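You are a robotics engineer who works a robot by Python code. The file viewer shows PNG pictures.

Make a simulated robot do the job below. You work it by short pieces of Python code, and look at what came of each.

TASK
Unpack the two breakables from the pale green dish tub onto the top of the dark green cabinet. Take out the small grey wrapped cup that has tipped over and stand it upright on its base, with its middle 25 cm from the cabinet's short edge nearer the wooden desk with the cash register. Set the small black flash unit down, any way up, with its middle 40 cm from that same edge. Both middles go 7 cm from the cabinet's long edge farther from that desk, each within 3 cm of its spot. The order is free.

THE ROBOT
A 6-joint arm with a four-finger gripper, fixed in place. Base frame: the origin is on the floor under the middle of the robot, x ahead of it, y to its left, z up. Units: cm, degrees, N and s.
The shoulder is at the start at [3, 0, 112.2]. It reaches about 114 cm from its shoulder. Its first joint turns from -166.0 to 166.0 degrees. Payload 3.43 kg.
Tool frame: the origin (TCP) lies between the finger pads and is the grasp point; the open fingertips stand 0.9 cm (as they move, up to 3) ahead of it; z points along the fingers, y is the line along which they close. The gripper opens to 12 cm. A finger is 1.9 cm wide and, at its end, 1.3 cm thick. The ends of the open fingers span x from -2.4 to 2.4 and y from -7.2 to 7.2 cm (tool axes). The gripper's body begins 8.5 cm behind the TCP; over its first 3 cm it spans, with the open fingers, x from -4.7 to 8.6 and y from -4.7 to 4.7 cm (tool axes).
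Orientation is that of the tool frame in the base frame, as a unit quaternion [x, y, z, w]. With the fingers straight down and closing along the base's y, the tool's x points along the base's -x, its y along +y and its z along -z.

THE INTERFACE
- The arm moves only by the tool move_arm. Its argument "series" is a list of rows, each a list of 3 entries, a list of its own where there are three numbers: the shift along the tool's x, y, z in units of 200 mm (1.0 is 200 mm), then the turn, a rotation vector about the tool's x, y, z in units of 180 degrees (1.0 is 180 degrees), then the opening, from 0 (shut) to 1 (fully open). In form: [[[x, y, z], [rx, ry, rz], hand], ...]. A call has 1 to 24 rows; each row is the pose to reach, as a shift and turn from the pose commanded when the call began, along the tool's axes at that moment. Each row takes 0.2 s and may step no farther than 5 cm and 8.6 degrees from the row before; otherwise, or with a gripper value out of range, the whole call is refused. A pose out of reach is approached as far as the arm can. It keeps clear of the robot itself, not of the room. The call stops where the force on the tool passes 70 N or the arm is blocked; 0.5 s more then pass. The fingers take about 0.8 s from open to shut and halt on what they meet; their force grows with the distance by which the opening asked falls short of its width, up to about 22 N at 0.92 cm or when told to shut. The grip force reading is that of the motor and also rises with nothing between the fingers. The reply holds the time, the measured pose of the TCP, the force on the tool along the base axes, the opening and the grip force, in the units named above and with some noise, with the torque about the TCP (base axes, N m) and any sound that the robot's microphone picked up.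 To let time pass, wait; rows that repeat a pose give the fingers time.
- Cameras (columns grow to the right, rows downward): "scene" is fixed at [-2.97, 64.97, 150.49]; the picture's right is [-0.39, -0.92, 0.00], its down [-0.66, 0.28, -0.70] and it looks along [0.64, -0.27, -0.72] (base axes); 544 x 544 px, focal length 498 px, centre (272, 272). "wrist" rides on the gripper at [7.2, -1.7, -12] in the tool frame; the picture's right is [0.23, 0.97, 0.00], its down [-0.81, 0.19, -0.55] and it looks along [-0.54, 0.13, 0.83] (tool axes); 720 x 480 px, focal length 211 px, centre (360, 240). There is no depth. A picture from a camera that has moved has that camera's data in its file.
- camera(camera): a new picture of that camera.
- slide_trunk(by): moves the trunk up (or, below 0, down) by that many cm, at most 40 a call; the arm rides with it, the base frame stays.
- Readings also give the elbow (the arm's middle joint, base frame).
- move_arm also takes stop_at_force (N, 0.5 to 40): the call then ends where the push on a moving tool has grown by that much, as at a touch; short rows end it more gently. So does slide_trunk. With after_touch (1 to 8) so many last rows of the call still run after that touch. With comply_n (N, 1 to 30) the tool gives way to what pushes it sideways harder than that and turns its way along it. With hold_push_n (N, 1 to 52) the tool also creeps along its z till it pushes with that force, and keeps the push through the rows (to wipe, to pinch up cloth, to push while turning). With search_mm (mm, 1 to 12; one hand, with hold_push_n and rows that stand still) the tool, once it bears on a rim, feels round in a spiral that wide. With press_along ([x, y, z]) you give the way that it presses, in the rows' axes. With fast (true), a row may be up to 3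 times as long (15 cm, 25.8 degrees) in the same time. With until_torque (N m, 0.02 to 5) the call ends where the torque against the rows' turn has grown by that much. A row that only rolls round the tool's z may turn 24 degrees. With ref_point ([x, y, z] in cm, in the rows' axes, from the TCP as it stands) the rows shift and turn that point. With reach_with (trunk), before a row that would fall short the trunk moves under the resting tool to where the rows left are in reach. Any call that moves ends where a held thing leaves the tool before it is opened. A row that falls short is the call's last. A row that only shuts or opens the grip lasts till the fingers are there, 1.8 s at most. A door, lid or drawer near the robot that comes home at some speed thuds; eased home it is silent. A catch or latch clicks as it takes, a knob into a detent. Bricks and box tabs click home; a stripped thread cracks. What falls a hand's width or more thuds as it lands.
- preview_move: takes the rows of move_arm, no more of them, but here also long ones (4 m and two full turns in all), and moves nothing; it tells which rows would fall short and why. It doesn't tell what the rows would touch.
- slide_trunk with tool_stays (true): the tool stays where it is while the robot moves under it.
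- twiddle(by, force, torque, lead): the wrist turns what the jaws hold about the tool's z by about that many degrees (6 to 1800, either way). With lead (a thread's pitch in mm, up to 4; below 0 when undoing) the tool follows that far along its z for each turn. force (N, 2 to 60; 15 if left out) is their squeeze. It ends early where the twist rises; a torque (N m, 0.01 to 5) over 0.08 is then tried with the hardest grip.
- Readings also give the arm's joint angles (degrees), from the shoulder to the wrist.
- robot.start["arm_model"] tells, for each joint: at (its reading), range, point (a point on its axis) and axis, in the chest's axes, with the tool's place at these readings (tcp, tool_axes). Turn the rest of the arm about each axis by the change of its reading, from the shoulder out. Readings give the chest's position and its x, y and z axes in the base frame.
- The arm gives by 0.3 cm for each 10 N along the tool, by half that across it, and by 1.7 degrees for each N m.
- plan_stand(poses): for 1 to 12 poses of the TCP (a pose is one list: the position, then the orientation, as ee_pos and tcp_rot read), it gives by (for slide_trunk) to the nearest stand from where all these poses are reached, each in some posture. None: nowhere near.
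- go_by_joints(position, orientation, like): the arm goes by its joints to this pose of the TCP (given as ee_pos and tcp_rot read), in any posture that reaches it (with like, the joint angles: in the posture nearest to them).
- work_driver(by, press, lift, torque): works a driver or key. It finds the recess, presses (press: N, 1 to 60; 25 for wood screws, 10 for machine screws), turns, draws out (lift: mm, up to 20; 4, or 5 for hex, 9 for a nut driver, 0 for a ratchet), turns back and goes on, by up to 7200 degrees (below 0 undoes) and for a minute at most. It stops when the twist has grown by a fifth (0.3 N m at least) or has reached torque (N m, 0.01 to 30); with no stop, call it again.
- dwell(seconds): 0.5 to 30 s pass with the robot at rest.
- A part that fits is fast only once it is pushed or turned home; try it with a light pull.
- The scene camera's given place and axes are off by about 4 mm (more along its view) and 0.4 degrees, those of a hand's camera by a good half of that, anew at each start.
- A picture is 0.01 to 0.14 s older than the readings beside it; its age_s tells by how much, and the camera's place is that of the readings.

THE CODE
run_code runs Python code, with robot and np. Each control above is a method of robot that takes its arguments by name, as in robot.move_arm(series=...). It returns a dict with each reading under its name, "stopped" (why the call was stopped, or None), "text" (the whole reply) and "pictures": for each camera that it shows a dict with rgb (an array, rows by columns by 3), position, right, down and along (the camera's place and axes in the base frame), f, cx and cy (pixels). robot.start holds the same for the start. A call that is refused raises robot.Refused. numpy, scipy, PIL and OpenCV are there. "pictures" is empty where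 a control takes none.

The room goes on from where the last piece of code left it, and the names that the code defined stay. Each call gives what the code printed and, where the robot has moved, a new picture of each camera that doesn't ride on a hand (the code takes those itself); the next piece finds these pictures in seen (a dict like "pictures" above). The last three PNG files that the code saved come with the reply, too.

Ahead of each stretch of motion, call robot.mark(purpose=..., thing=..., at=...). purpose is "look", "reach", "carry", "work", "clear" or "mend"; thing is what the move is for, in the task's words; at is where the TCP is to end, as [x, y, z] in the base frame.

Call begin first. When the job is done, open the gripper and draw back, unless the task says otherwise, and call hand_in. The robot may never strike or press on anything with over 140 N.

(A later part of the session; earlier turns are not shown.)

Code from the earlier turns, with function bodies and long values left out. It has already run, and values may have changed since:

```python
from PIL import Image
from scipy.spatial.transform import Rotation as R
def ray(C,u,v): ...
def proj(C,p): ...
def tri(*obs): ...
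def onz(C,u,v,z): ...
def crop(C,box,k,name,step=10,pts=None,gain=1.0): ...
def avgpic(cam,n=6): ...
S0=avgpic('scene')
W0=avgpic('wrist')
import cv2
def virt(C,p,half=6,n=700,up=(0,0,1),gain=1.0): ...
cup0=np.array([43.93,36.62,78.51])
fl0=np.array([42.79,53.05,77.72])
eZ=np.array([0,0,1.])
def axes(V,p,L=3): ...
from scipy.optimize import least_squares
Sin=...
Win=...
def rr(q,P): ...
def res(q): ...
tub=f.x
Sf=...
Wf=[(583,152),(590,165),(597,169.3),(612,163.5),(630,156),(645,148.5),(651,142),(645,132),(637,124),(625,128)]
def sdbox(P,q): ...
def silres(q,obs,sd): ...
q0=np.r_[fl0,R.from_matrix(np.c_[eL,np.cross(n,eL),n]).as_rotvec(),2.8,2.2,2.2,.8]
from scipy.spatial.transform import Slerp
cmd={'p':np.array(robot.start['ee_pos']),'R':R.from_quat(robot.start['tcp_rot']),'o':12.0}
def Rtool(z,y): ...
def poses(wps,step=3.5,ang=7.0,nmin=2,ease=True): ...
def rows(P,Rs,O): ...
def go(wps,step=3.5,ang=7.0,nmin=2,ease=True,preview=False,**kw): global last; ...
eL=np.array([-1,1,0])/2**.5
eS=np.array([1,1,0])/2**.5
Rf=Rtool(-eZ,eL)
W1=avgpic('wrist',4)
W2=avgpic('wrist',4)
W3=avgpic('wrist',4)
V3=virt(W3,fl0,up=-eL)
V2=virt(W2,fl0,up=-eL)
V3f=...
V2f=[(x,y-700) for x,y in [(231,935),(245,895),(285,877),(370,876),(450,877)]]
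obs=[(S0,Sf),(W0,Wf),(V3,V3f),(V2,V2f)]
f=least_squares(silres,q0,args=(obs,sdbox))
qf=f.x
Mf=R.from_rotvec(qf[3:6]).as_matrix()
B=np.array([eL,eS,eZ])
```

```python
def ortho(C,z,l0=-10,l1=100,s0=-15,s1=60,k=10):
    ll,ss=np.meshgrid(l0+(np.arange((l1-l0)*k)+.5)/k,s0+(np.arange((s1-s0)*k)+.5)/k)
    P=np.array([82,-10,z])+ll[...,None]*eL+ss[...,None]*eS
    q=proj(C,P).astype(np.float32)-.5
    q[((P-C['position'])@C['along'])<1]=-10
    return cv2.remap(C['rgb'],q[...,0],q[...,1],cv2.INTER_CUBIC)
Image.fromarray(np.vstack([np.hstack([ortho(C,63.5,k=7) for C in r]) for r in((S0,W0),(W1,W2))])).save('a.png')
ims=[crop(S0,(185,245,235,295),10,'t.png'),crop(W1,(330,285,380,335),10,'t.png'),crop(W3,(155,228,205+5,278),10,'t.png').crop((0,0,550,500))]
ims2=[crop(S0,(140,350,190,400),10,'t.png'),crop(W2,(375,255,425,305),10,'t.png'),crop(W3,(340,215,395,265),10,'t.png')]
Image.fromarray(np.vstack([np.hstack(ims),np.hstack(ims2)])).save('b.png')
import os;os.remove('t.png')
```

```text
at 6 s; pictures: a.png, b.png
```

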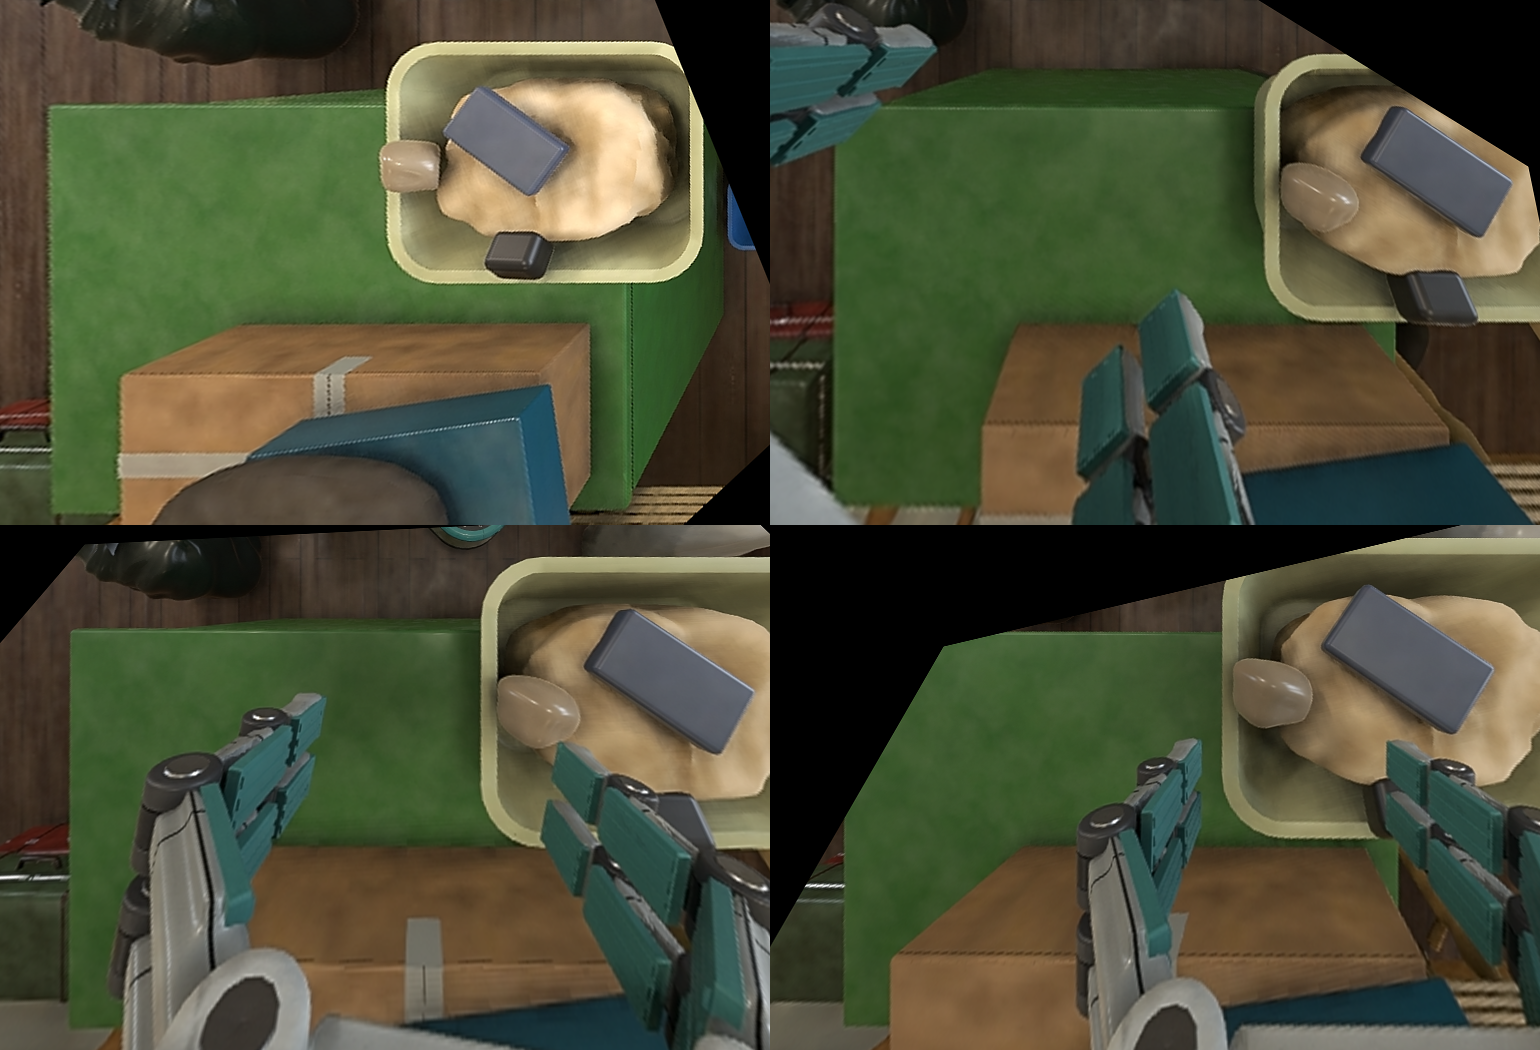

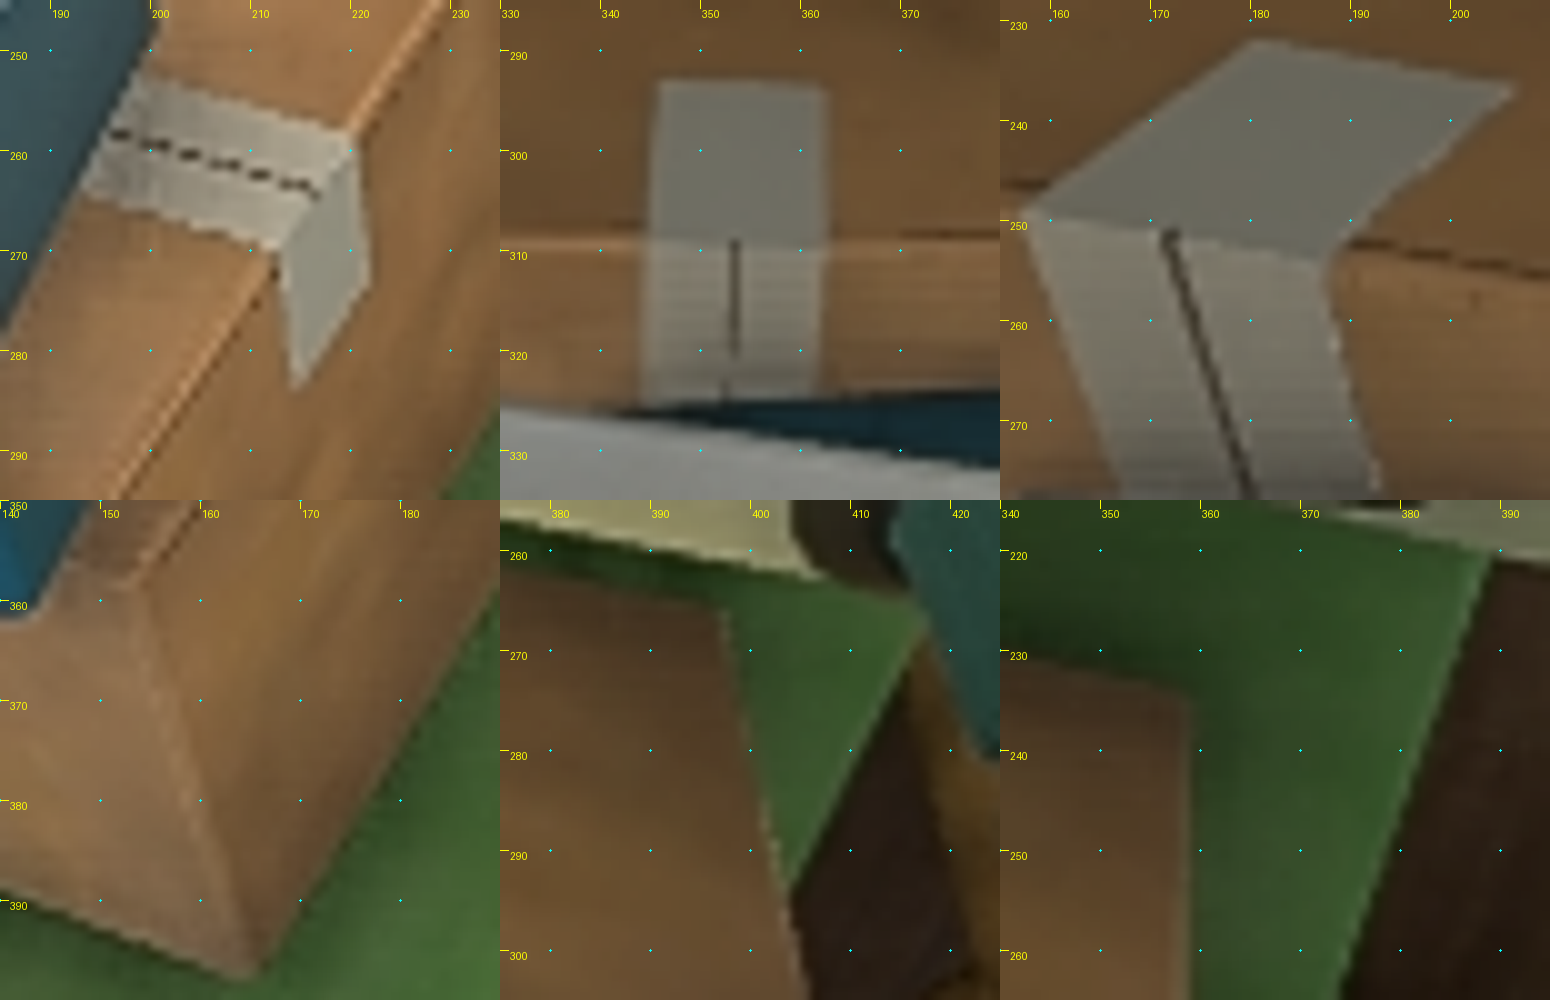

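```python
raw={'S':S0,'W0':W0,'W1':W1,'W2':W2,'W3':W3}
pts={'fr':{'S':(403.5,206.7),'W0':(261.2,229),'W1':(55.3,109.6)},
'fl':{'S':(215.5,164),'W0':(362.5,331),'W1':(190.5,323),'W2':(81,289.5)},
'bb':{'S':(263,240),'W0':(392.5,263),'W2':(165,221.5),'W3':(76,177)},
'bn':{'S':(165.5,398.5),'W2':(397.5,265.6),'W3':(359.5,234.3),'W0':(568,185.5)},
'bt':{'S':(262.7,196.5),'W0':(398,296),'W2':(94,265)},
't1':{'S':(222,273),'W1':(345.7,293),'W3':(180,231.8)},
't2':{'S':(214.5,284.7),'W1':(362.8,293.6),'W3':(207,236.8),'W2':(284.3,276.5)},
't3':{'S':(216.8,264.3),'W1':(353.5,309),'W3':(171.6,251.2)},
'c1':{'S':(330,360),'W0':(569,82),'W1':(489,165.5),'W2':(423,117.5)},
'c2':{'S':(352.5,387.5),'W0':(598.5,19),'W1':(542,116),'W2':(492.5,58.5)},
'c3':{'S':(291.5,425),'W0':(697,25),'W1':(596,188),'W2':(543.3,174),'W3':(504,38)},
'c4':{'S':(269.5,393),'W0':(661,86),'W1':(548.5,224.5),'W2':(487,213),'W3':(425,111.5)},
}
def corr(C,x):
    M=np.array([C['right'],C['down'],C['along']]).T
    U,_,Vt=np.linalg.svd(M);M=U@Vt
    M2=M@R.from_rotvec(np.radians(x[3:6])).as_matrix();D=dict(C)
    D.update(position=np.array(C['position'])+M@x[:3],right=M2[:,0],down=M2[:,1],along=M2[:,2],f=C['f']*(1+x[6]/100));return D
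def BA():
    names=list(pts);wn=[k for k in raw if k!='S']
    X0=np.array([tri(*[(raw[c],*uv) for c,uv in pts[n].items()])[0] for n in names])
    def cams(x):
        d={'S':corr(S0,x[:7])}
        for i,k in enumerate(wn):d[k]=corr(raw[k],x[7:14]+np.r_[x[15+6*i:21+6*i],0])
        return d
    m=15+6*len(wn)
    def res(x):
        C=cams(x);X=x[m:].reshape(-1,3);r=[]
        for n,p in zip(names,X):
            for c,uv in pts[n].items():r+=list((proj(C[c],p)-uv)/(1.0 if n[0]=='c' else .5))
        for n in('fr','fl','bb','bn'):r.append((X[names.index(n)][2]-x[14])/.15)
        return np.r_[r,x[:7]/[.3,.3,.6,.3,.3,.3,.3],x[7:14]/[.2,.2,.3,.2,.2,.2,.3],x[15:m]/np.tile([.06,.06,.06,.08,.08,.08],len(wn))]
    f=least_squares(res,np.r_[np.zeros(14),63.5,np.zeros(m-15),X0.ravel()])
    cov=np.linalg.inv(f.jac.T@f.jac)
    print(f.x[:15],'rms',np.sqrt(np.mean(f.fun**2)),'sz',cov[14,14]**.5,np.sqrt(np.diag(cov))[m:m+3]);X=dict(zip(names,f.x[m:].reshape(-1,3)));print(X)
    return cams(f.x),X,f.x
CC,X,xb=BA()
def recal(V,Craw,pp): # virtual px -> raw px
    return [tuple(proj(Craw,V['position']+ray(V,*p)[1]*20)) for p in pp]
obs=[(CC['S'],Sf),(CC['W0'],Wf),(CC['W3'],recal(V3,W3,V3f)),(CC['W2'],recal(V2,W2,V2f))]
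lo=np.r_[[-np.inf]*6,1.5,1.5,1.5,.5];hi=np.r_[[np.inf]*6,4,4,4,1.4]
f=least_squares(silres,q0,args=(obs,sdbox),bounds=(lo,hi),x_scale=[1,1,1,.2,.2,.2,1,1,1,1]);print(f.x,f.fun);qf=f.x
Mf=R.from_rotvec(qf[3:6]).as_matrix();print(B@Mf)
```

```text
[-0.06  0.35 -0.11 -0.34 -0.14  0.44  0.05 -0.15  0.03 -0.22  0.07 -0.13
 -0.14 -0.08 62.92] rms 0.598415328106573 sz 0.36898093641472696 [0.35 0.29 0.39]
{'fr': array([ 83.03, -10.81,  62.95]), 'fl': array([124.44,  30.06,  62.77]), 'bb': array([86.26, 30.01, 63.01]), 'bn': array([51.2 , 65.33, 62.96]), 'bt': array([86.14, 29.94, 76.83]), 't1': array([69.91, 46.17, 72.67]), 't2': array([67.28, 48.79, 72.69]), 't3': array([68.64, 47.41, 76.87]), 'c1': array([37.39, 37.58, 78.83]), 'c2': array([31.11, 36.61, 78.61]), 'c3': array([28.95, 48.63, 79.1 ]), 'c4': array([35.12, 49.73, 79.66])}
[42.63 53.59 76.79 -0.3  -0.82  2.21  2.89  2.23  2.52  0.92] [-0.07 -0.01 -0.05  0.02 -0.02 -0.04 -0.02  0.07  0.02  0.08 -0.21  0.02
  0.03  0.   -0.01 -0.    0.04 -0.    0.01 -0.05 -0.12 -0.1  -0.08 -0.11
 -0.01  0.01 -0.01 -0.01  0.02  0.09  0.12  0.1   0.05 -0.02  0.08  0.05
 -0.    0.01  0.01  0.    0.    0.06  0.01 -0.02 -0.01  0.06]
[[ 1.    0.04 -0.02]
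 [ 0.02 -0.77 -0.64]
 [ 0.04 -0.64  0.77]]
at 6 s; pictures: none, as the robot has not moved
```

```python
T=dict(position=np.array([7.2,-1.7,-12]),f=210.9,cx=360,cy=240)
R0=R.from_quat(robot.start['tcp_rot'])
for k in('right','down','along'):T[k]=R0.inv().apply(W0[k])
Tc=corr(T,xb[7:14])
for o,uv,uv2 in[(11.95,(457,219),(278,177)),(11.08,(449,214.5),(288,177)),(9.88,(438.5,209.5),(299,176)),(8.95,(431,206),(307,177))]:
    a,d=ray(Tc,*uv);a2,d2=ray(Tc,*uv2);print(o,a+d*(o/2-a[1])/d[1],a+d*(2.4-a[0])/d[0],a2+d2*(-o/2-a2[1])/d2[1],a2+d2*(2.4-a2[0])/d2[0])
W3in=[(217.5,60),(222,115),(320,192.5),(420,210),(560,168),(620,85)]
W2in=[(349.5,50),(340,108),(329,180),(360,241),(600,45),(640,178)]
def res(q):
    return rr(q,np.array([onz(CC[c],*p,q[6]) for c,pp in(('S',Sin),('W0',Win),('W3',W3in),('W2',W2in)) for p in pp]))
f=least_squares(res,tub,loss='soft_l1',f_scale=.1);print(f.x,np.degrees(f.x[2]),f.fun);tub=f.x
print((qf[:3]-np.r_[tub[:2],0])@eS-tub[4])
# plane sweep near the flash
def orth2(C,c,z,h=8,k=30):
    ll,ss=np.meshgrid(-h+(np.arange(2*h*k)+.5)/k,-h+(np.arange(2*h*k)+.5)/k)
    P=np.r_[c[:2],z]+ll[...,None]*eL+ss[...,None]*eS
    q=proj(C,P).astype(np.float32)-.5
    im=cv2.remap(C['rgb'],q[...,0],q[...,1],cv2.INTER_CUBIC)
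    im[::k,::k]=255;im[1::k,::k]=255;cv2.circle(im,(h*k,h*k),3,(255,0,0),-1);return im
Image.fromarray(np.vstack([np.hstack([orth2(CC[c],qf,z,k=25) for c in('S','W0','W2','W3')]) for z in(75.5,76.5)])).save('a.png')
```

```text
11.95 [2.32 5.97 0.43] [2.4  5.85 0.22] [ 2.2  -5.97  0.96] [ 2.4  -5.82  0.45]
11.08 [2.34 5.54 0.85] [2.4  5.45 0.7 ] [ 2.1  -5.54  1.61] [ 2.4  -5.33  0.82]
9.88 [2.33 4.94 1.37] [2.4  4.85 1.19] [ 2.18 -4.94  2.07] [ 2.4  -4.81  1.44]
8.95 [2.34 4.47 1.72] [2.4  4.39 1.53] [ 2.1  -4.47  2.45] [ 2.4  -4.32  1.6 ]
[33.29 47.59  2.35 17.75 13.2   5.02 75.29] 134.77482024119348 [-0.09  0.06  0.19 -0.01  0.09  0.02  0.06 -0.21  0.44  0.01 -0.03 -0.03
  0.51 -0.02 -0.02 -0.02  0.02  0.03  0.04  0.33 -0.01  0.18  0.07 -0.
  0.04 -0.29 -0.17 -0.06 -0.68 -0.16 -0.34  0.01  0.03 -0.02 -0.64 -0.06
  1.1 ]
-2.355237997665288
at 6 s; pictures: a.png
```

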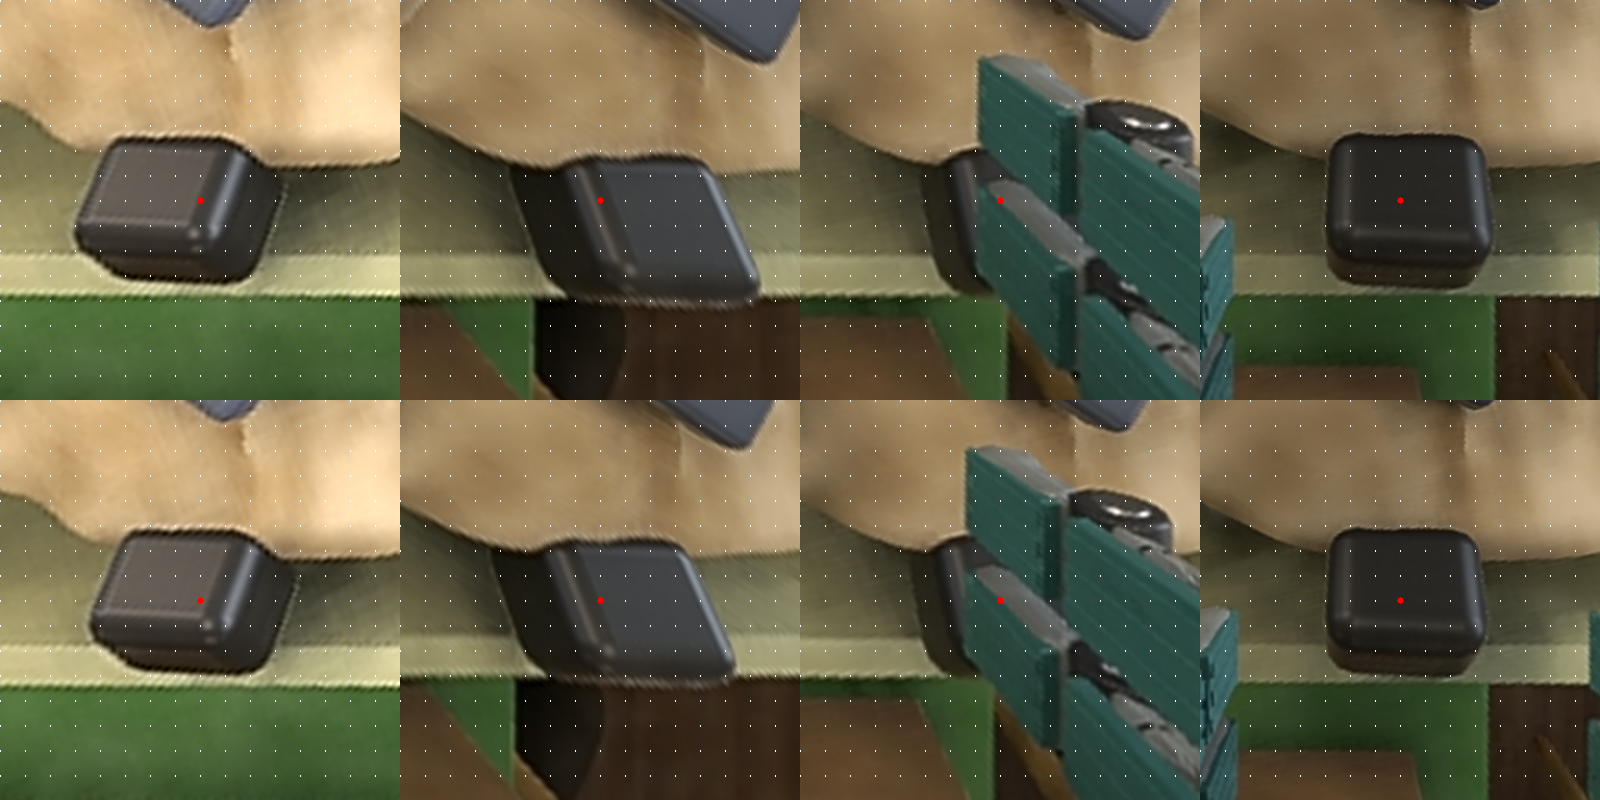

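```python
def meas(n=10):
    rs=[robot.camera(camera='wrist') for i in range(n)]
    ps=[r['pictures']['wrist'] for r in rs]
    if 'ee_pos' in rs[0]:
        return np.mean([r['ee_pos'] for r in rs],0),R.from_quat([r['tcp_rot'] for r in rs]).mean(),np.std([r['ee_pos'] for r in rs],0)
    return np.mean([p['position'] for p in ps],0)-cmd['R'].apply([7.2,-1.7,-12]),cmd['R'],np.std([p['position'] for p in ps],0)
p,Rm,sd=meas();print(p,sd,cmd['p'],np.degrees((cmd['R'].inv()*Rm).as_rotvec()))
a=np.radians(12);upg=eZ*np.cos(a)+eS*np.sin(a)
Rg=Rtool(-upg,eL+.015*eS+.02*eZ)
pg=qf[:3]+upg*2.15
off=np.clip(p-cmd['p'],-.15,.15)
# orientation that lays a face flat
Mt=np.c_[eL,-eZ,np.cross(eL,-eZ)];Rp=R.from_matrix(Mt@Mf.T)*Rg
cab=X['fr'].copy();cab[2]=62.92
spotF=cab+40*eL+7*eS;spotC=cab+25*eL+7*eS
pp=spotF+eZ*qf[7]-Rp.apply([0,0,2.15])
print(pg,pp,B@Rp.apply([0,0,1]))
go([(pg,Rg,8),(pg+10*eZ,Rg,8),(pp+15*eZ,Rp,8),(pp,Rp,8)],step=6,ang=12,preview=True)
robot.mark(purpose='reach',thing='small black flash unit',at=pg.tolist())
go([(pg+upg*3.5-off,Rg,8.2),(pg-off,Rg,7.8)],step=1.6,ang=4)
W4=avgpic('wrist',3);Image.fromarray(W4['rgb']).resize((1440,960),Image.LANCZOS).save('w.png')
```

```text
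[42.82 52.97 86.56] [0. 0. 0.] [43.  53.  86.5] [0. 0. 0.]
[42.94 53.91 78.89] [58.7  21.55 66.84] [-0.04  0.62 -0.79]
14 would fall short: row 10, 11, 12, 13, 14 (row 10: joint 3 at its end (1 is at the shoulder); short by 1.7 cm and 3.0 degrees; no clear posture reaches the last pose from here; with reach_with the robot looks for a place from which the rows are in reach)
t: 7.8
ee_pos: [43.03, 53.88, 79.0]
tcp_rot: [-0.376, 0.921, -0.038, -0.095]
ft_force: [-0.5, -0.3, 0.2]
ft_torque: [-0.01, -0.07, 0.01]
opening: 7.96
grip_force: 0.0
joint angles: [-52.8, 61.2, 0.0, 139.3, 1.7, 101.5, 8.5]
elbow: [25.16, 29.31, 132.15]
joints allow a turn about the tool's z of: [160.0, -180.0]
trunk travel left (down, up): [-10.9, 43.1]
chest position: [0.41, 0.29, 112.2]
chest axes: [[1.0, 0.0, -0.0026], [0.0, 1.0, -0.0035], [0.0026, 0.0035, 1.0]]
at 8 s; pictures: scene, w.png
```

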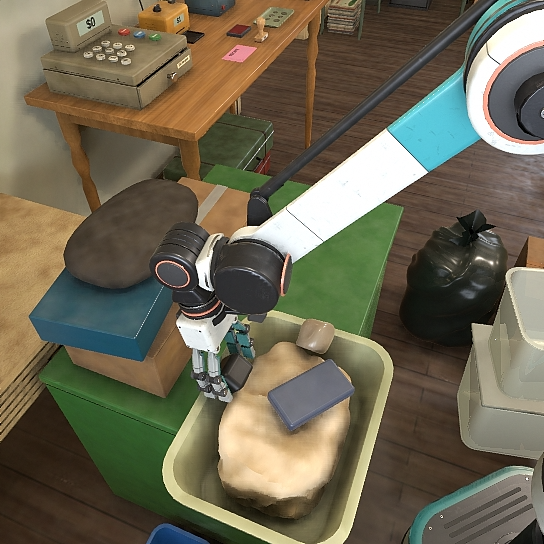

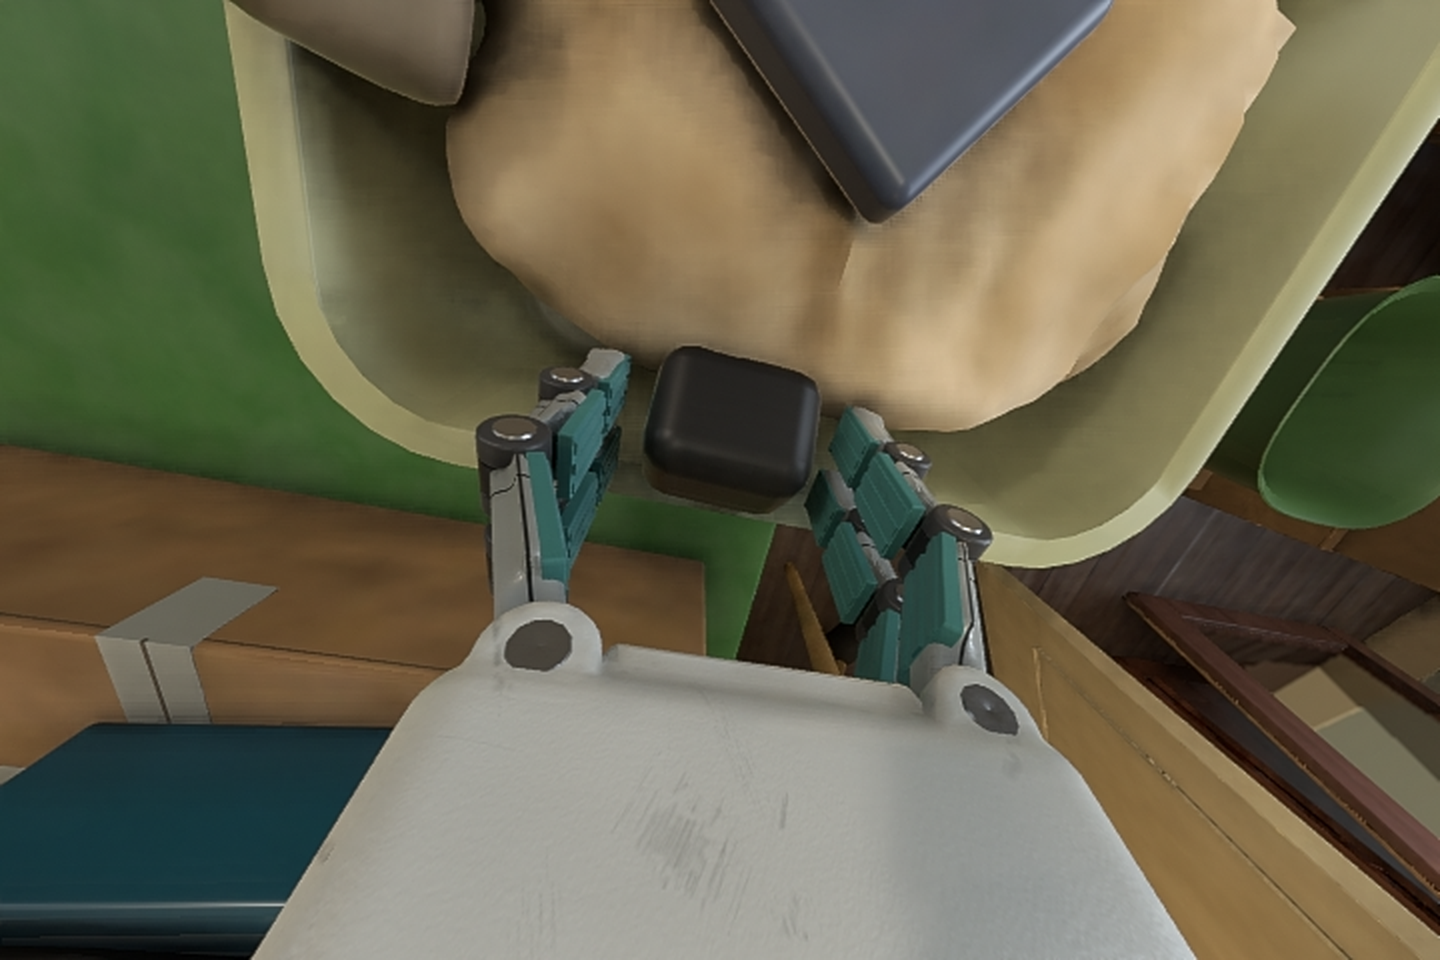

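```python
def grip(o,n=1):
    global last
    r=robot.move_arm(series=[[[0,0,0],[0,0,0],float((cmd['o']+(o-cmd['o'])*(i+1)/n)/12)] for i in range(n)]);cmd['o']=o;last=r;print(r['text']);return r
def ik(p,Rt,zs=112.3):
    z=Rt.apply([0,0,1]);w=np.array(p)-24.3*z-[3,0.1,zs];az=np.arctan2(w[1],w[0]);r=np.hypot(*w[:2])-10;h=w[2];D=np.hypot(r,h);g=np.arctan2(r,h)
    a=g-np.arccos((41.6**2+D*D-38.4**2)/(2*41.6*D));b=g+np.arccos((38.4**2+D*D-41.6**2)/(2*38.4*D))
    zl=R.from_euler('z',-az).apply(z)
    return np.degrees([-az,a,b,np.arctan2(zl[1],-zl[2]),np.arccos(zl[0])])
print(ik(cmd['p'],cmd['R']))
for yaw in(45,55,65,75,90):
    Ry=R.from_euler('z',yaw,degrees=True)*Rp;print(yaw,ik(spotF+eZ*qf[7]-Ry.apply([0,0,2.15]),Ry))
grip(5.0,3)
W5=avgpic('wrist',3);Image.fromarray(W5['rgb']).resize((1440,960),Image.LANCZOS).save('w.png')
```

```text
[-52.74  62.46 138.9    1.64 101.89]
45 [ -6.15  73.88 171.03  37.82  83.89]
55 [ -5.91  74.63 166.93  38.24  90.21]
65 [ -6.16  75.65 162.83  37.81  96.23]
75 [ -6.82  76.9  158.82  36.62 101.88]
90 [ -8.44  79.1  153.09  33.52 109.59]
t: 9.3
ee_pos: [43.07, 53.9, 79.05]
tcp_rot: [-0.376, 0.921, -0.041, -0.098]
ft_force: [0.1, -0.5, 0.3]
mean force: [-0.36, 0.99, 2.57]
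ft_torque: [-0.02, -0.01, -0.04]
opening: 5.96
grip_force: 20.1
joint angles: [-52.8, 61.4, 0.0, 139.0, 1.7, 101.8, 8.4]
elbow: [25.04, 29.39, 132.01]
joints allow a turn about the tool's z of: [160.0, -180.0]
trunk travel left (down, up): [-10.9, 43.1]
chest position: [0.41, 0.27, 112.2]
chest axes: [[1.0, -0.0001, -0.0025], [0.0001, 1.0, -0.0034], [0.0025, 0.0034, 1.0]]
at 9 s; pictures: scene, w.png
```

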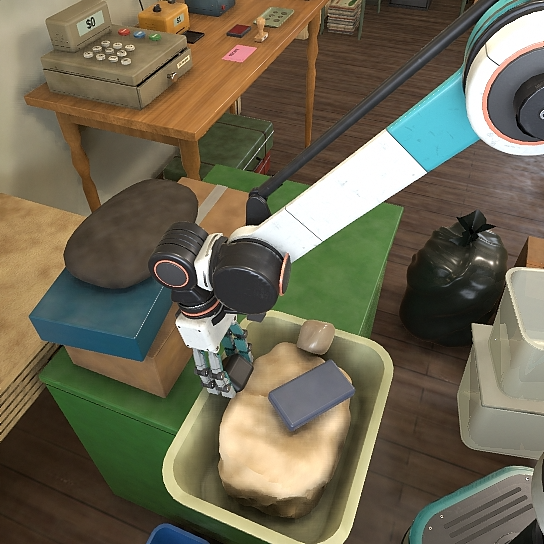

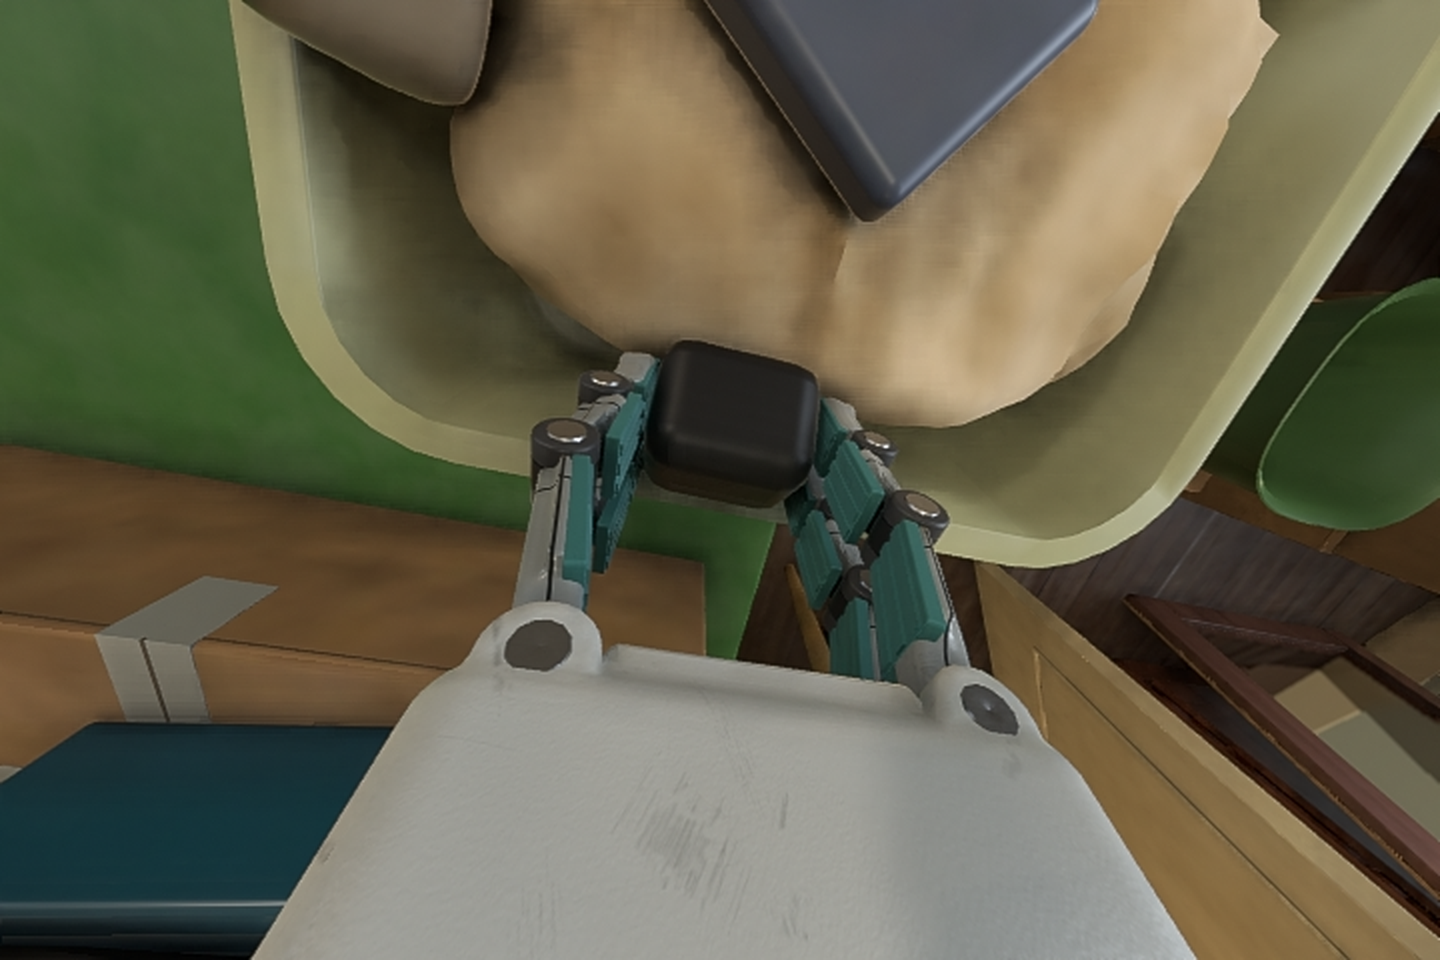

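```python
def LS(l,s,z): return np.r_[(cab+l*eL+s*eS)[:2],z]
def toLS(p): return np.r_[(B@(p-cab))[:2],p[2]]
def wcam(p,Rt):
    D=dict(Tc);D['position']=p+Rt.apply(Tc['position'])
    for k in('right','down','along'):D[k]=Rt.apply(Tc[k])
    return D
def wpic(n=3): return corr(avgpic('wrist',n),xb[7:14])
def spic(n=4): return corr(avgpic('scene',n),xb[:7])
RpF=R.from_euler('z',68,degrees=True)*Rp
ppF=spotF+eZ*qf[7]-RpF.apply([0.2,0,2.15])
cup1=np.array([43.7,37.1,77.7])
sl=Slerp([0,1],R.concatenate([Rg,RpF]))
wa=(pg+5*eZ,Rg,5);wb=(LS(62,16,86.5),sl(.35),5);wc=(LS(48,11.5,83),sl(.8),5);wd=(ppF+7*eZ,RpF,5)
for w_ in(wa,wb,wc,wd):
    C=wcam(*w_[:2]);print(toLS(w_[0]),toLS(C['position']),proj(C,cup1),ik(*w_[:2]))
go([wa,wb,wc,wd,(ppF-.5*eZ,RpF,5)],preview=True)
robot.mark(purpose='carry',thing='small black flash unit',at=ppF.tolist())
go([wa,wb],step=2.6)
W6=wpic();Image.fromarray(W6['rgb']).resize((1440,960),Image.LANCZOS).save('w.png')
```

```text
[74.11 17.41 83.89] [72.32 12.83 97.33] [219.03  17.33] [-52.83  57.12 135.15   1.66 101.89]
[62.  16.  86.5] [55.89  9.49 97.69] [425.99  73.8 ] [-39.96  46.84 141.88   8.04  88.16]
[48.  11.5 83. ] [36.77  6.09 90.04] [451.84 241.  ] [-19.03  51.54 152.12  29.03  87.9 ]
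[38.95  6.48 73.96] [26.11  2.78 79.11] [390.77 310.82] [ -6.45  66.75 158.28  37.54  97.88]
20 every row is in reach
t: 11.3
ee_pos: [50.39, 44.33, 86.71]
tcp_rot: [-0.554, 0.83, 0.07, 0.008]
ft_force: [-0.6, -0.3, -1.6]
ft_torque: [-0.01, -0.02, 0.03]
opening: 5.96
grip_force: 19.9
joint angles: [-40.1, 45.7, 0.0, 141.8, 7.9, 88.0, -27.5]
elbow: [25.57, 19.2, 141.45]
joints allow a turn about the tool's z of: [200.0, -140.0]
trunk travel left (down, up): [-10.9, 43.1]
chest position: [0.44, 0.24, 112.09]
chest axes: [[1.0, 0.0002, -0.0029], [-0.0002, 1.0, -0.0027], [0.0029, 0.0027, 1.0]]
at 11 s; pictures: scene, w.png
```

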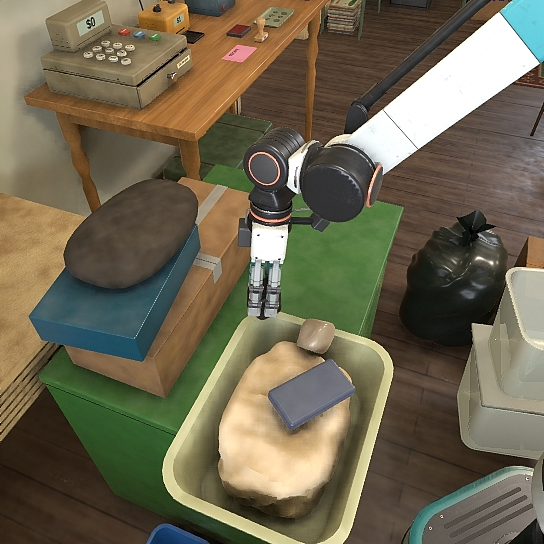

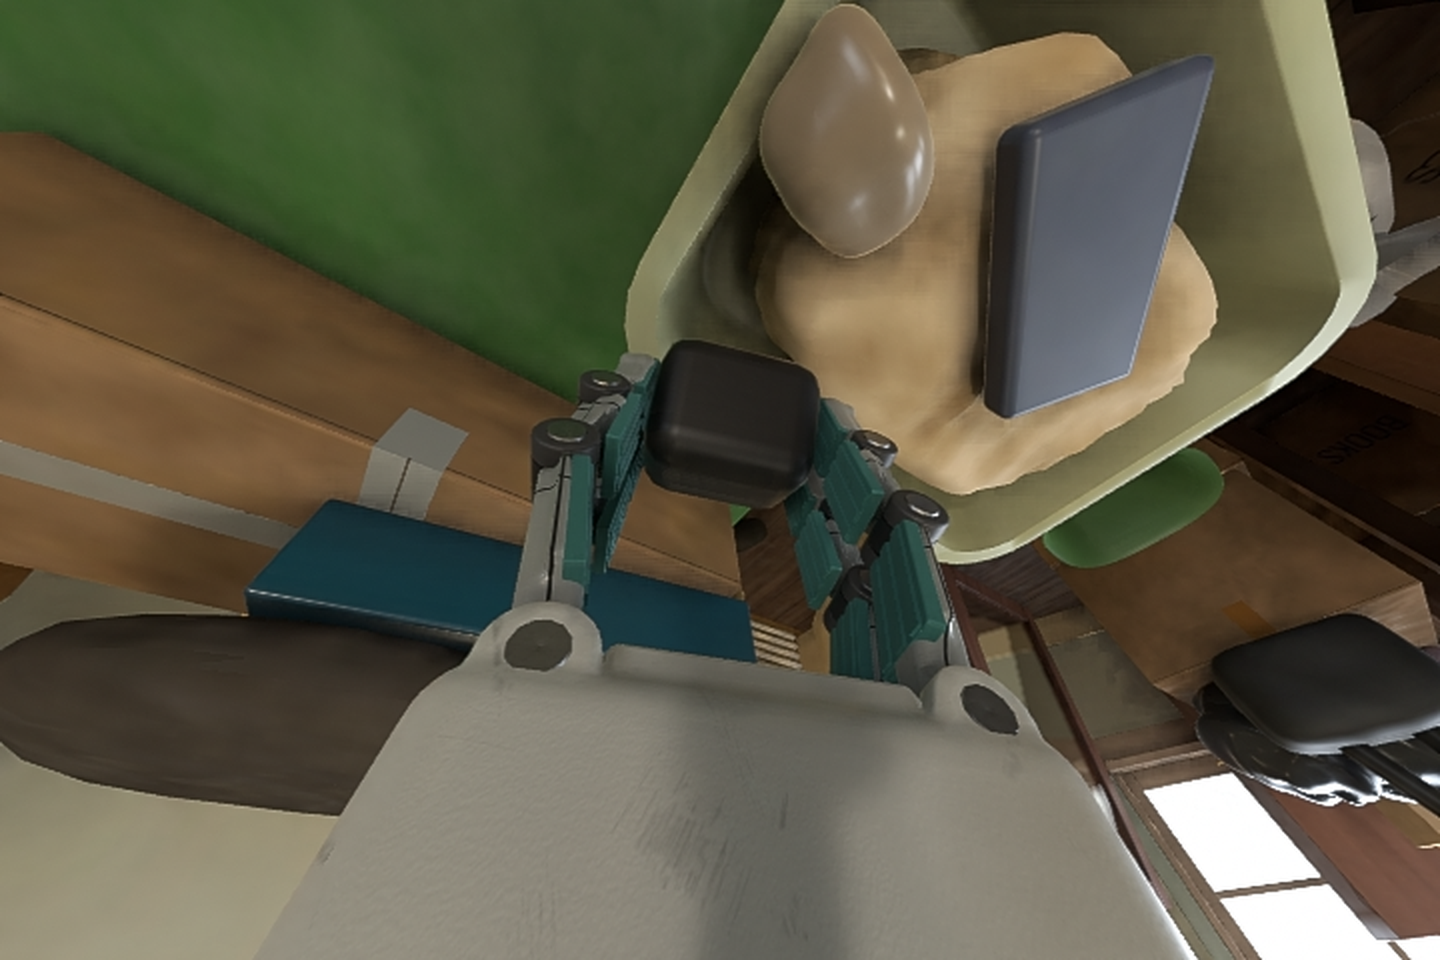

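```python
wc=(LS(50,12.5,85.5),sl(.58),5)
C=wcam(*wc[:2]);print(toLS(C['position']),proj(C,cup1))
go([wc])
W7=wpic()
go([(ppF+9*eZ+1.5*eL,sl(.97),5),(ppF+3*eZ,RpF,5)],step=3)
W8=wpic();S8=spic()
Image.fromarray(W8['rgb']).resize((1440,960),Image.LANCZOS).save('w.png')
pf=np.array(last['ee_pos'])+RpF.apply([0.2,0,2.15])
VA=virt(W8,pf,half=5);VB=virt(S8,pf,half=5)
Image.fromarray(np.vstack([np.hstack([axes(virt(C,cup1,up=-eL),cup1) for C in(W6,W7)]),np.hstack([VA['rgb'],VB['rgb']])])).save('a.png')
```

```text
[41.09  6.04 94.66] [469.8  205.95]
t: 12.7
ee_pos: [56.45, 33.22, 85.63]
tcp_rot: [-0.654, 0.739, 0.143, 0.077]
ft_force: [-0.5, 0.2, -0.7]
ft_torque: [-0.02, -0.02, 0.01]
opening: 5.96
grip_force: 20.1
joint angles: [-25.0, 45.6, 0.0, 147.2, 18.3, 86.1, -58.5]
elbow: [30.19, 12.39, 141.14]
joints allow a turn about the tool's z of: [230.0, -110.0]
trunk travel left (down, up): [-10.9, 43.1]
chest position: [0.29, 0.29, 112.18]
chest axes: [[1.0, 0.0002, -0.0034], [-0.0002, 1.0, -0.0019], [0.0034, 0.0019, 1.0]]
t: 14.9
ee_pos: [59.91, 21.37, 70.2]
tcp_rot: [0.784, -0.528, -0.262, -0.196]
ft_force: [0.5, -0.4, -0.6]
ft_torque: [-0.01, 0.02, 0.0]
opening: 5.96
grip_force: 20.0
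joint angles: [-6.5, 70.9, 0.0, 160.8, 37.5, 97.6, -103.0]
elbow: [41.94, 4.71, 125.96]
joints allow a turn about the tool's z of: [270.0, -70.0]
trunk travel left (down, up): [-10.9, 43.1]
chest position: [0.46, 0.09, 112.05]
chest axes: [[1.0, -0.0001, -0.0039], [0.0001, 1.0, -0.0012], [0.0039, 0.0012, 1.0]]
at 15 s; pictures: scene, w.png, a.png
```

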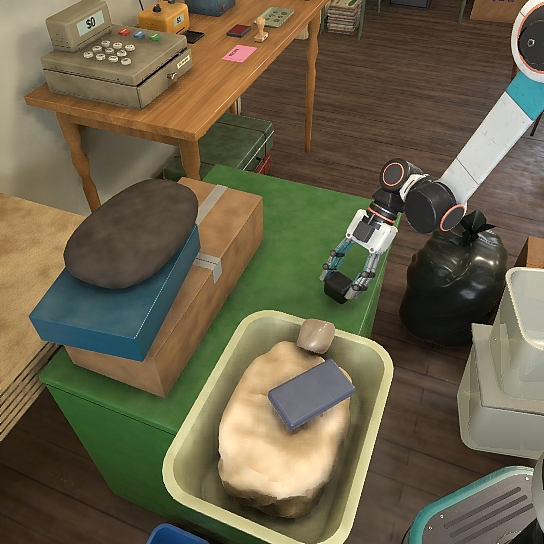

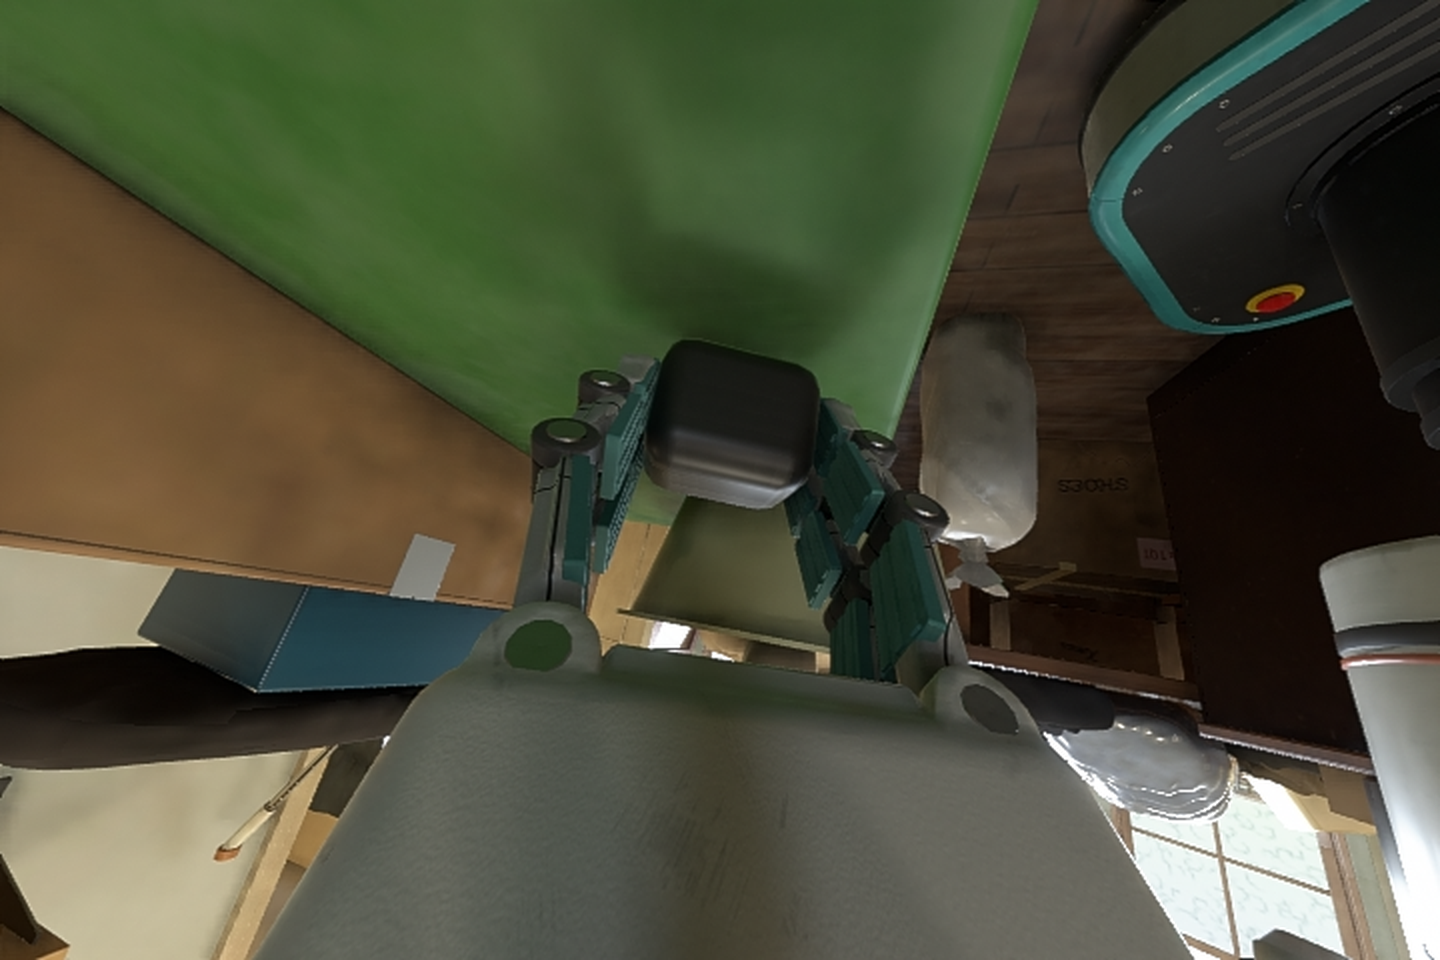

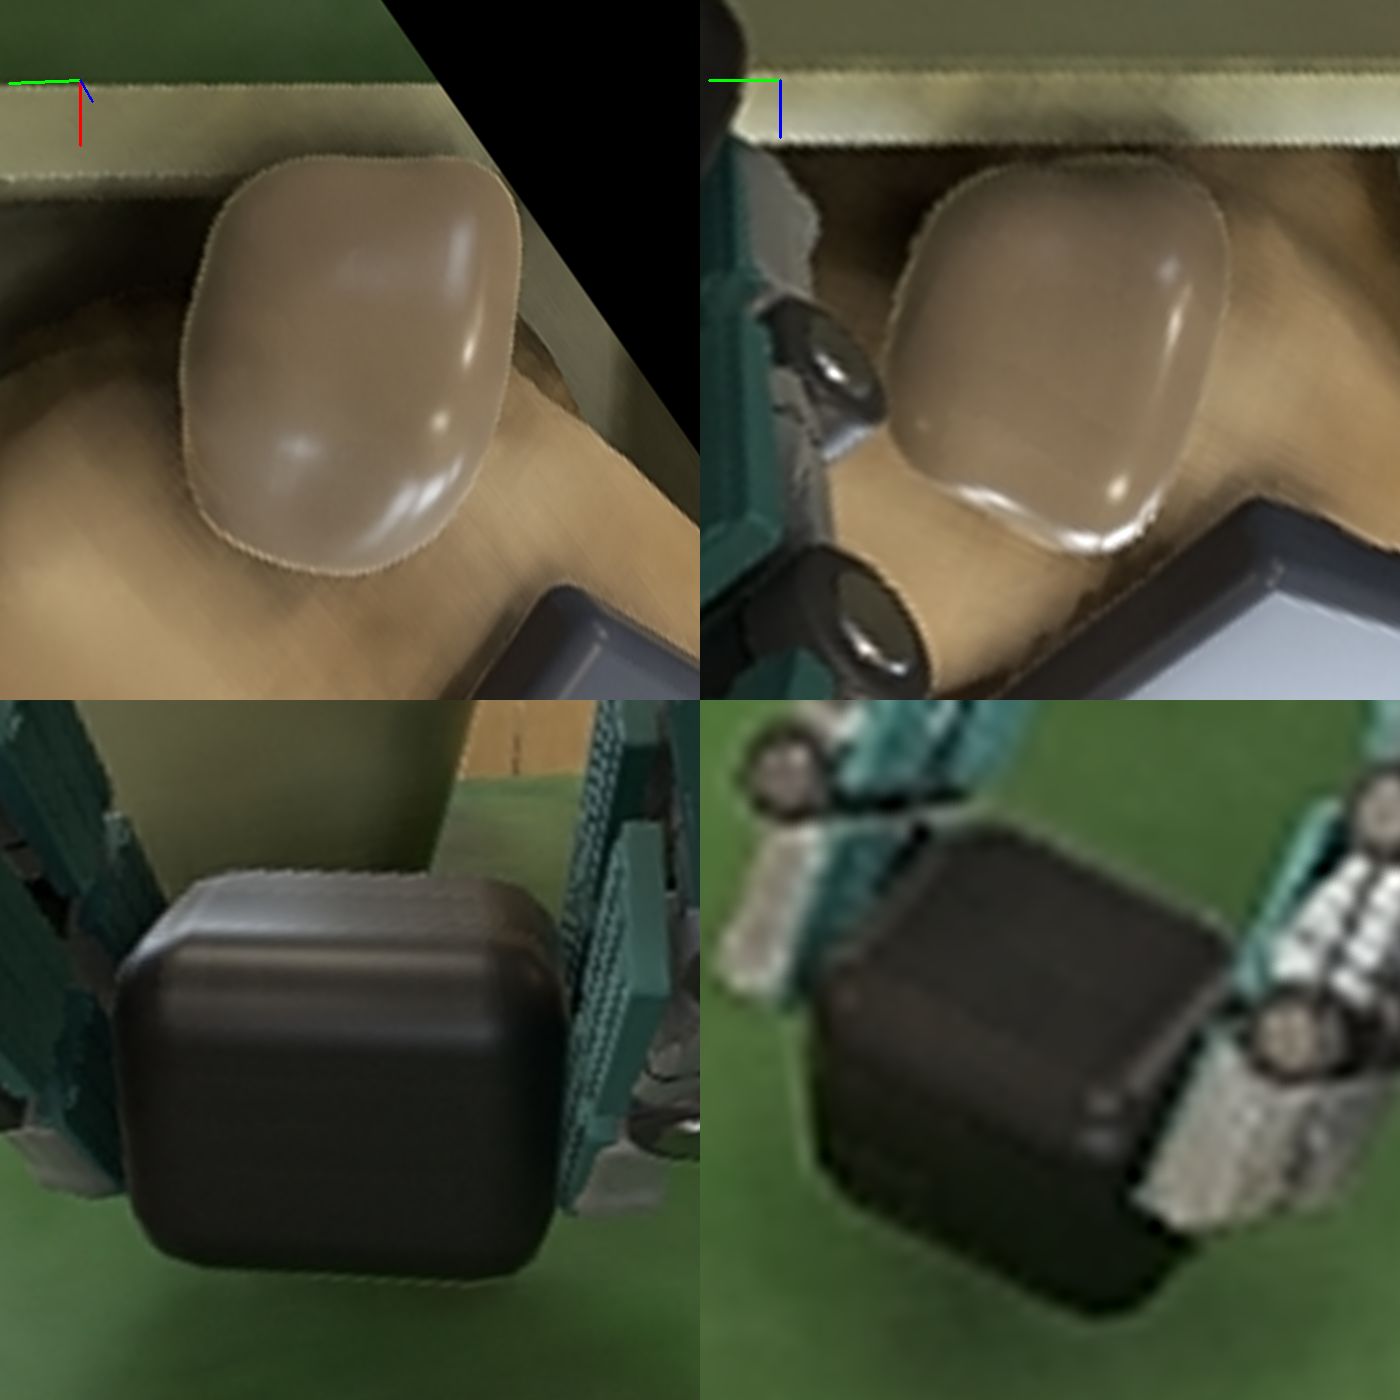

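```python
A_=[(x,y-700) for x,y in[(115,1000),(135,950),(190,887),(250,870),(350,872),(450,876),(520,890),(557,940),(568,1020),(560,1180),(540,1250),(480,1282),(340,1277),(200,1268),(150,1247),(127,1190)]]
B_=[(x-700,y-700) for x,y in[(990,817),(1040,838),(1130,880),(1215,925),(1240,965),(1150,1297),(1105,1318),(1060,1312),(950,1257),(850,1200),(818,1150),(806,1040),(820,975),(925,850)]]
qq=qf.copy();qq[:3]=pf;qq[3:6]=(RpF*Rg.inv()*R.from_rotvec(qf[3:6])).as_rotvec()
def res(x):
    return np.r_[silres(x[:10],[(VA,A_),(VB,B_)],sdbox),silres(np.r_[x[10:],x[6:10]],obs,sdbox)]
f=least_squares(res,np.r_[qq,qf[:6]]);print(f.x,f.fun[:30]);qh=f.x[:10]
print(R.from_rotvec(qh[3:6]).as_matrix(),toLS(qh[:3]),pf)
for uv in[(517,3),(483,110),(450,208)]:print(toLS(onz(W8,*uv,62.92)))
```

```text
[59.47 22.59 68.07 -0.35  2.07 -1.96  2.93  2.3   2.43  0.97 42.61 53.59
 76.77 -0.29 -0.8   2.22] [-0.04  0.1   0.05  0.09  0.08  0.04 -0.06 -0.01  0.06  0.07 -0.    0.03
  0.08  0.07  0.06  0.05  0.07 -0.04  0.03  0.03 -0.31  0.01 -0.06 -0.01
  0.06  0.04 -0.15  0.03 -0.06  0.15]
[[-0.94  0.01  0.35]
 [-0.35  0.05 -0.93]
 [-0.02 -1.   -0.05]] [40.27  6.96 68.07] [59.53 22.48 68.39]
[31.58 -0.15 62.92]
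[36.12 -0.21 62.92]
[47.62 -0.18 62.92]
at 15 s; pictures: none, as the robot has not moved
```

```python
r=go([(cmd['p']-3.8*eZ-.15*eL-.1*eS,RpF,5)],step=.3,ease=False,stop_at_force=3)
print(r['stopped'])
```

```text
t: 17.4
ee_pos: [59.83, 21.14, 67.74]
tcp_rot: [0.784, -0.528, -0.262, -0.196]
ft_force: [-0.9, 0.3, -0.8]
ft_torque: [-0.01, -0.01, -0.03]
opening: 5.96
grip_force: 20.5
joint angles: [-6.4, 74.1, 0.0, 161.9, 37.5, 97.7, -103.1]
elbow: [43.03, 4.36, 123.59]
joints allow a turn about the tool's z of: [270.0, -70.0]
trunk travel left (down, up): [-10.9, 43.1]
chest position: [0.45, 0.09, 112.04]
chest axes: [[1.0, 0.0, -0.0038], [0.0, 1.0, -0.0012], [0.0038, 0.0012, 1.0]]
stopped in row 10: the force on the tool changed by as much as was asked; the commanded pose now lies on the row's line, as far along as the tool got
stopped in row 10: the force on the tool changed by as much as was asked; the commanded pose now lies on the row's line, as far along as the tool got
at 17 s; pictures: scene
```

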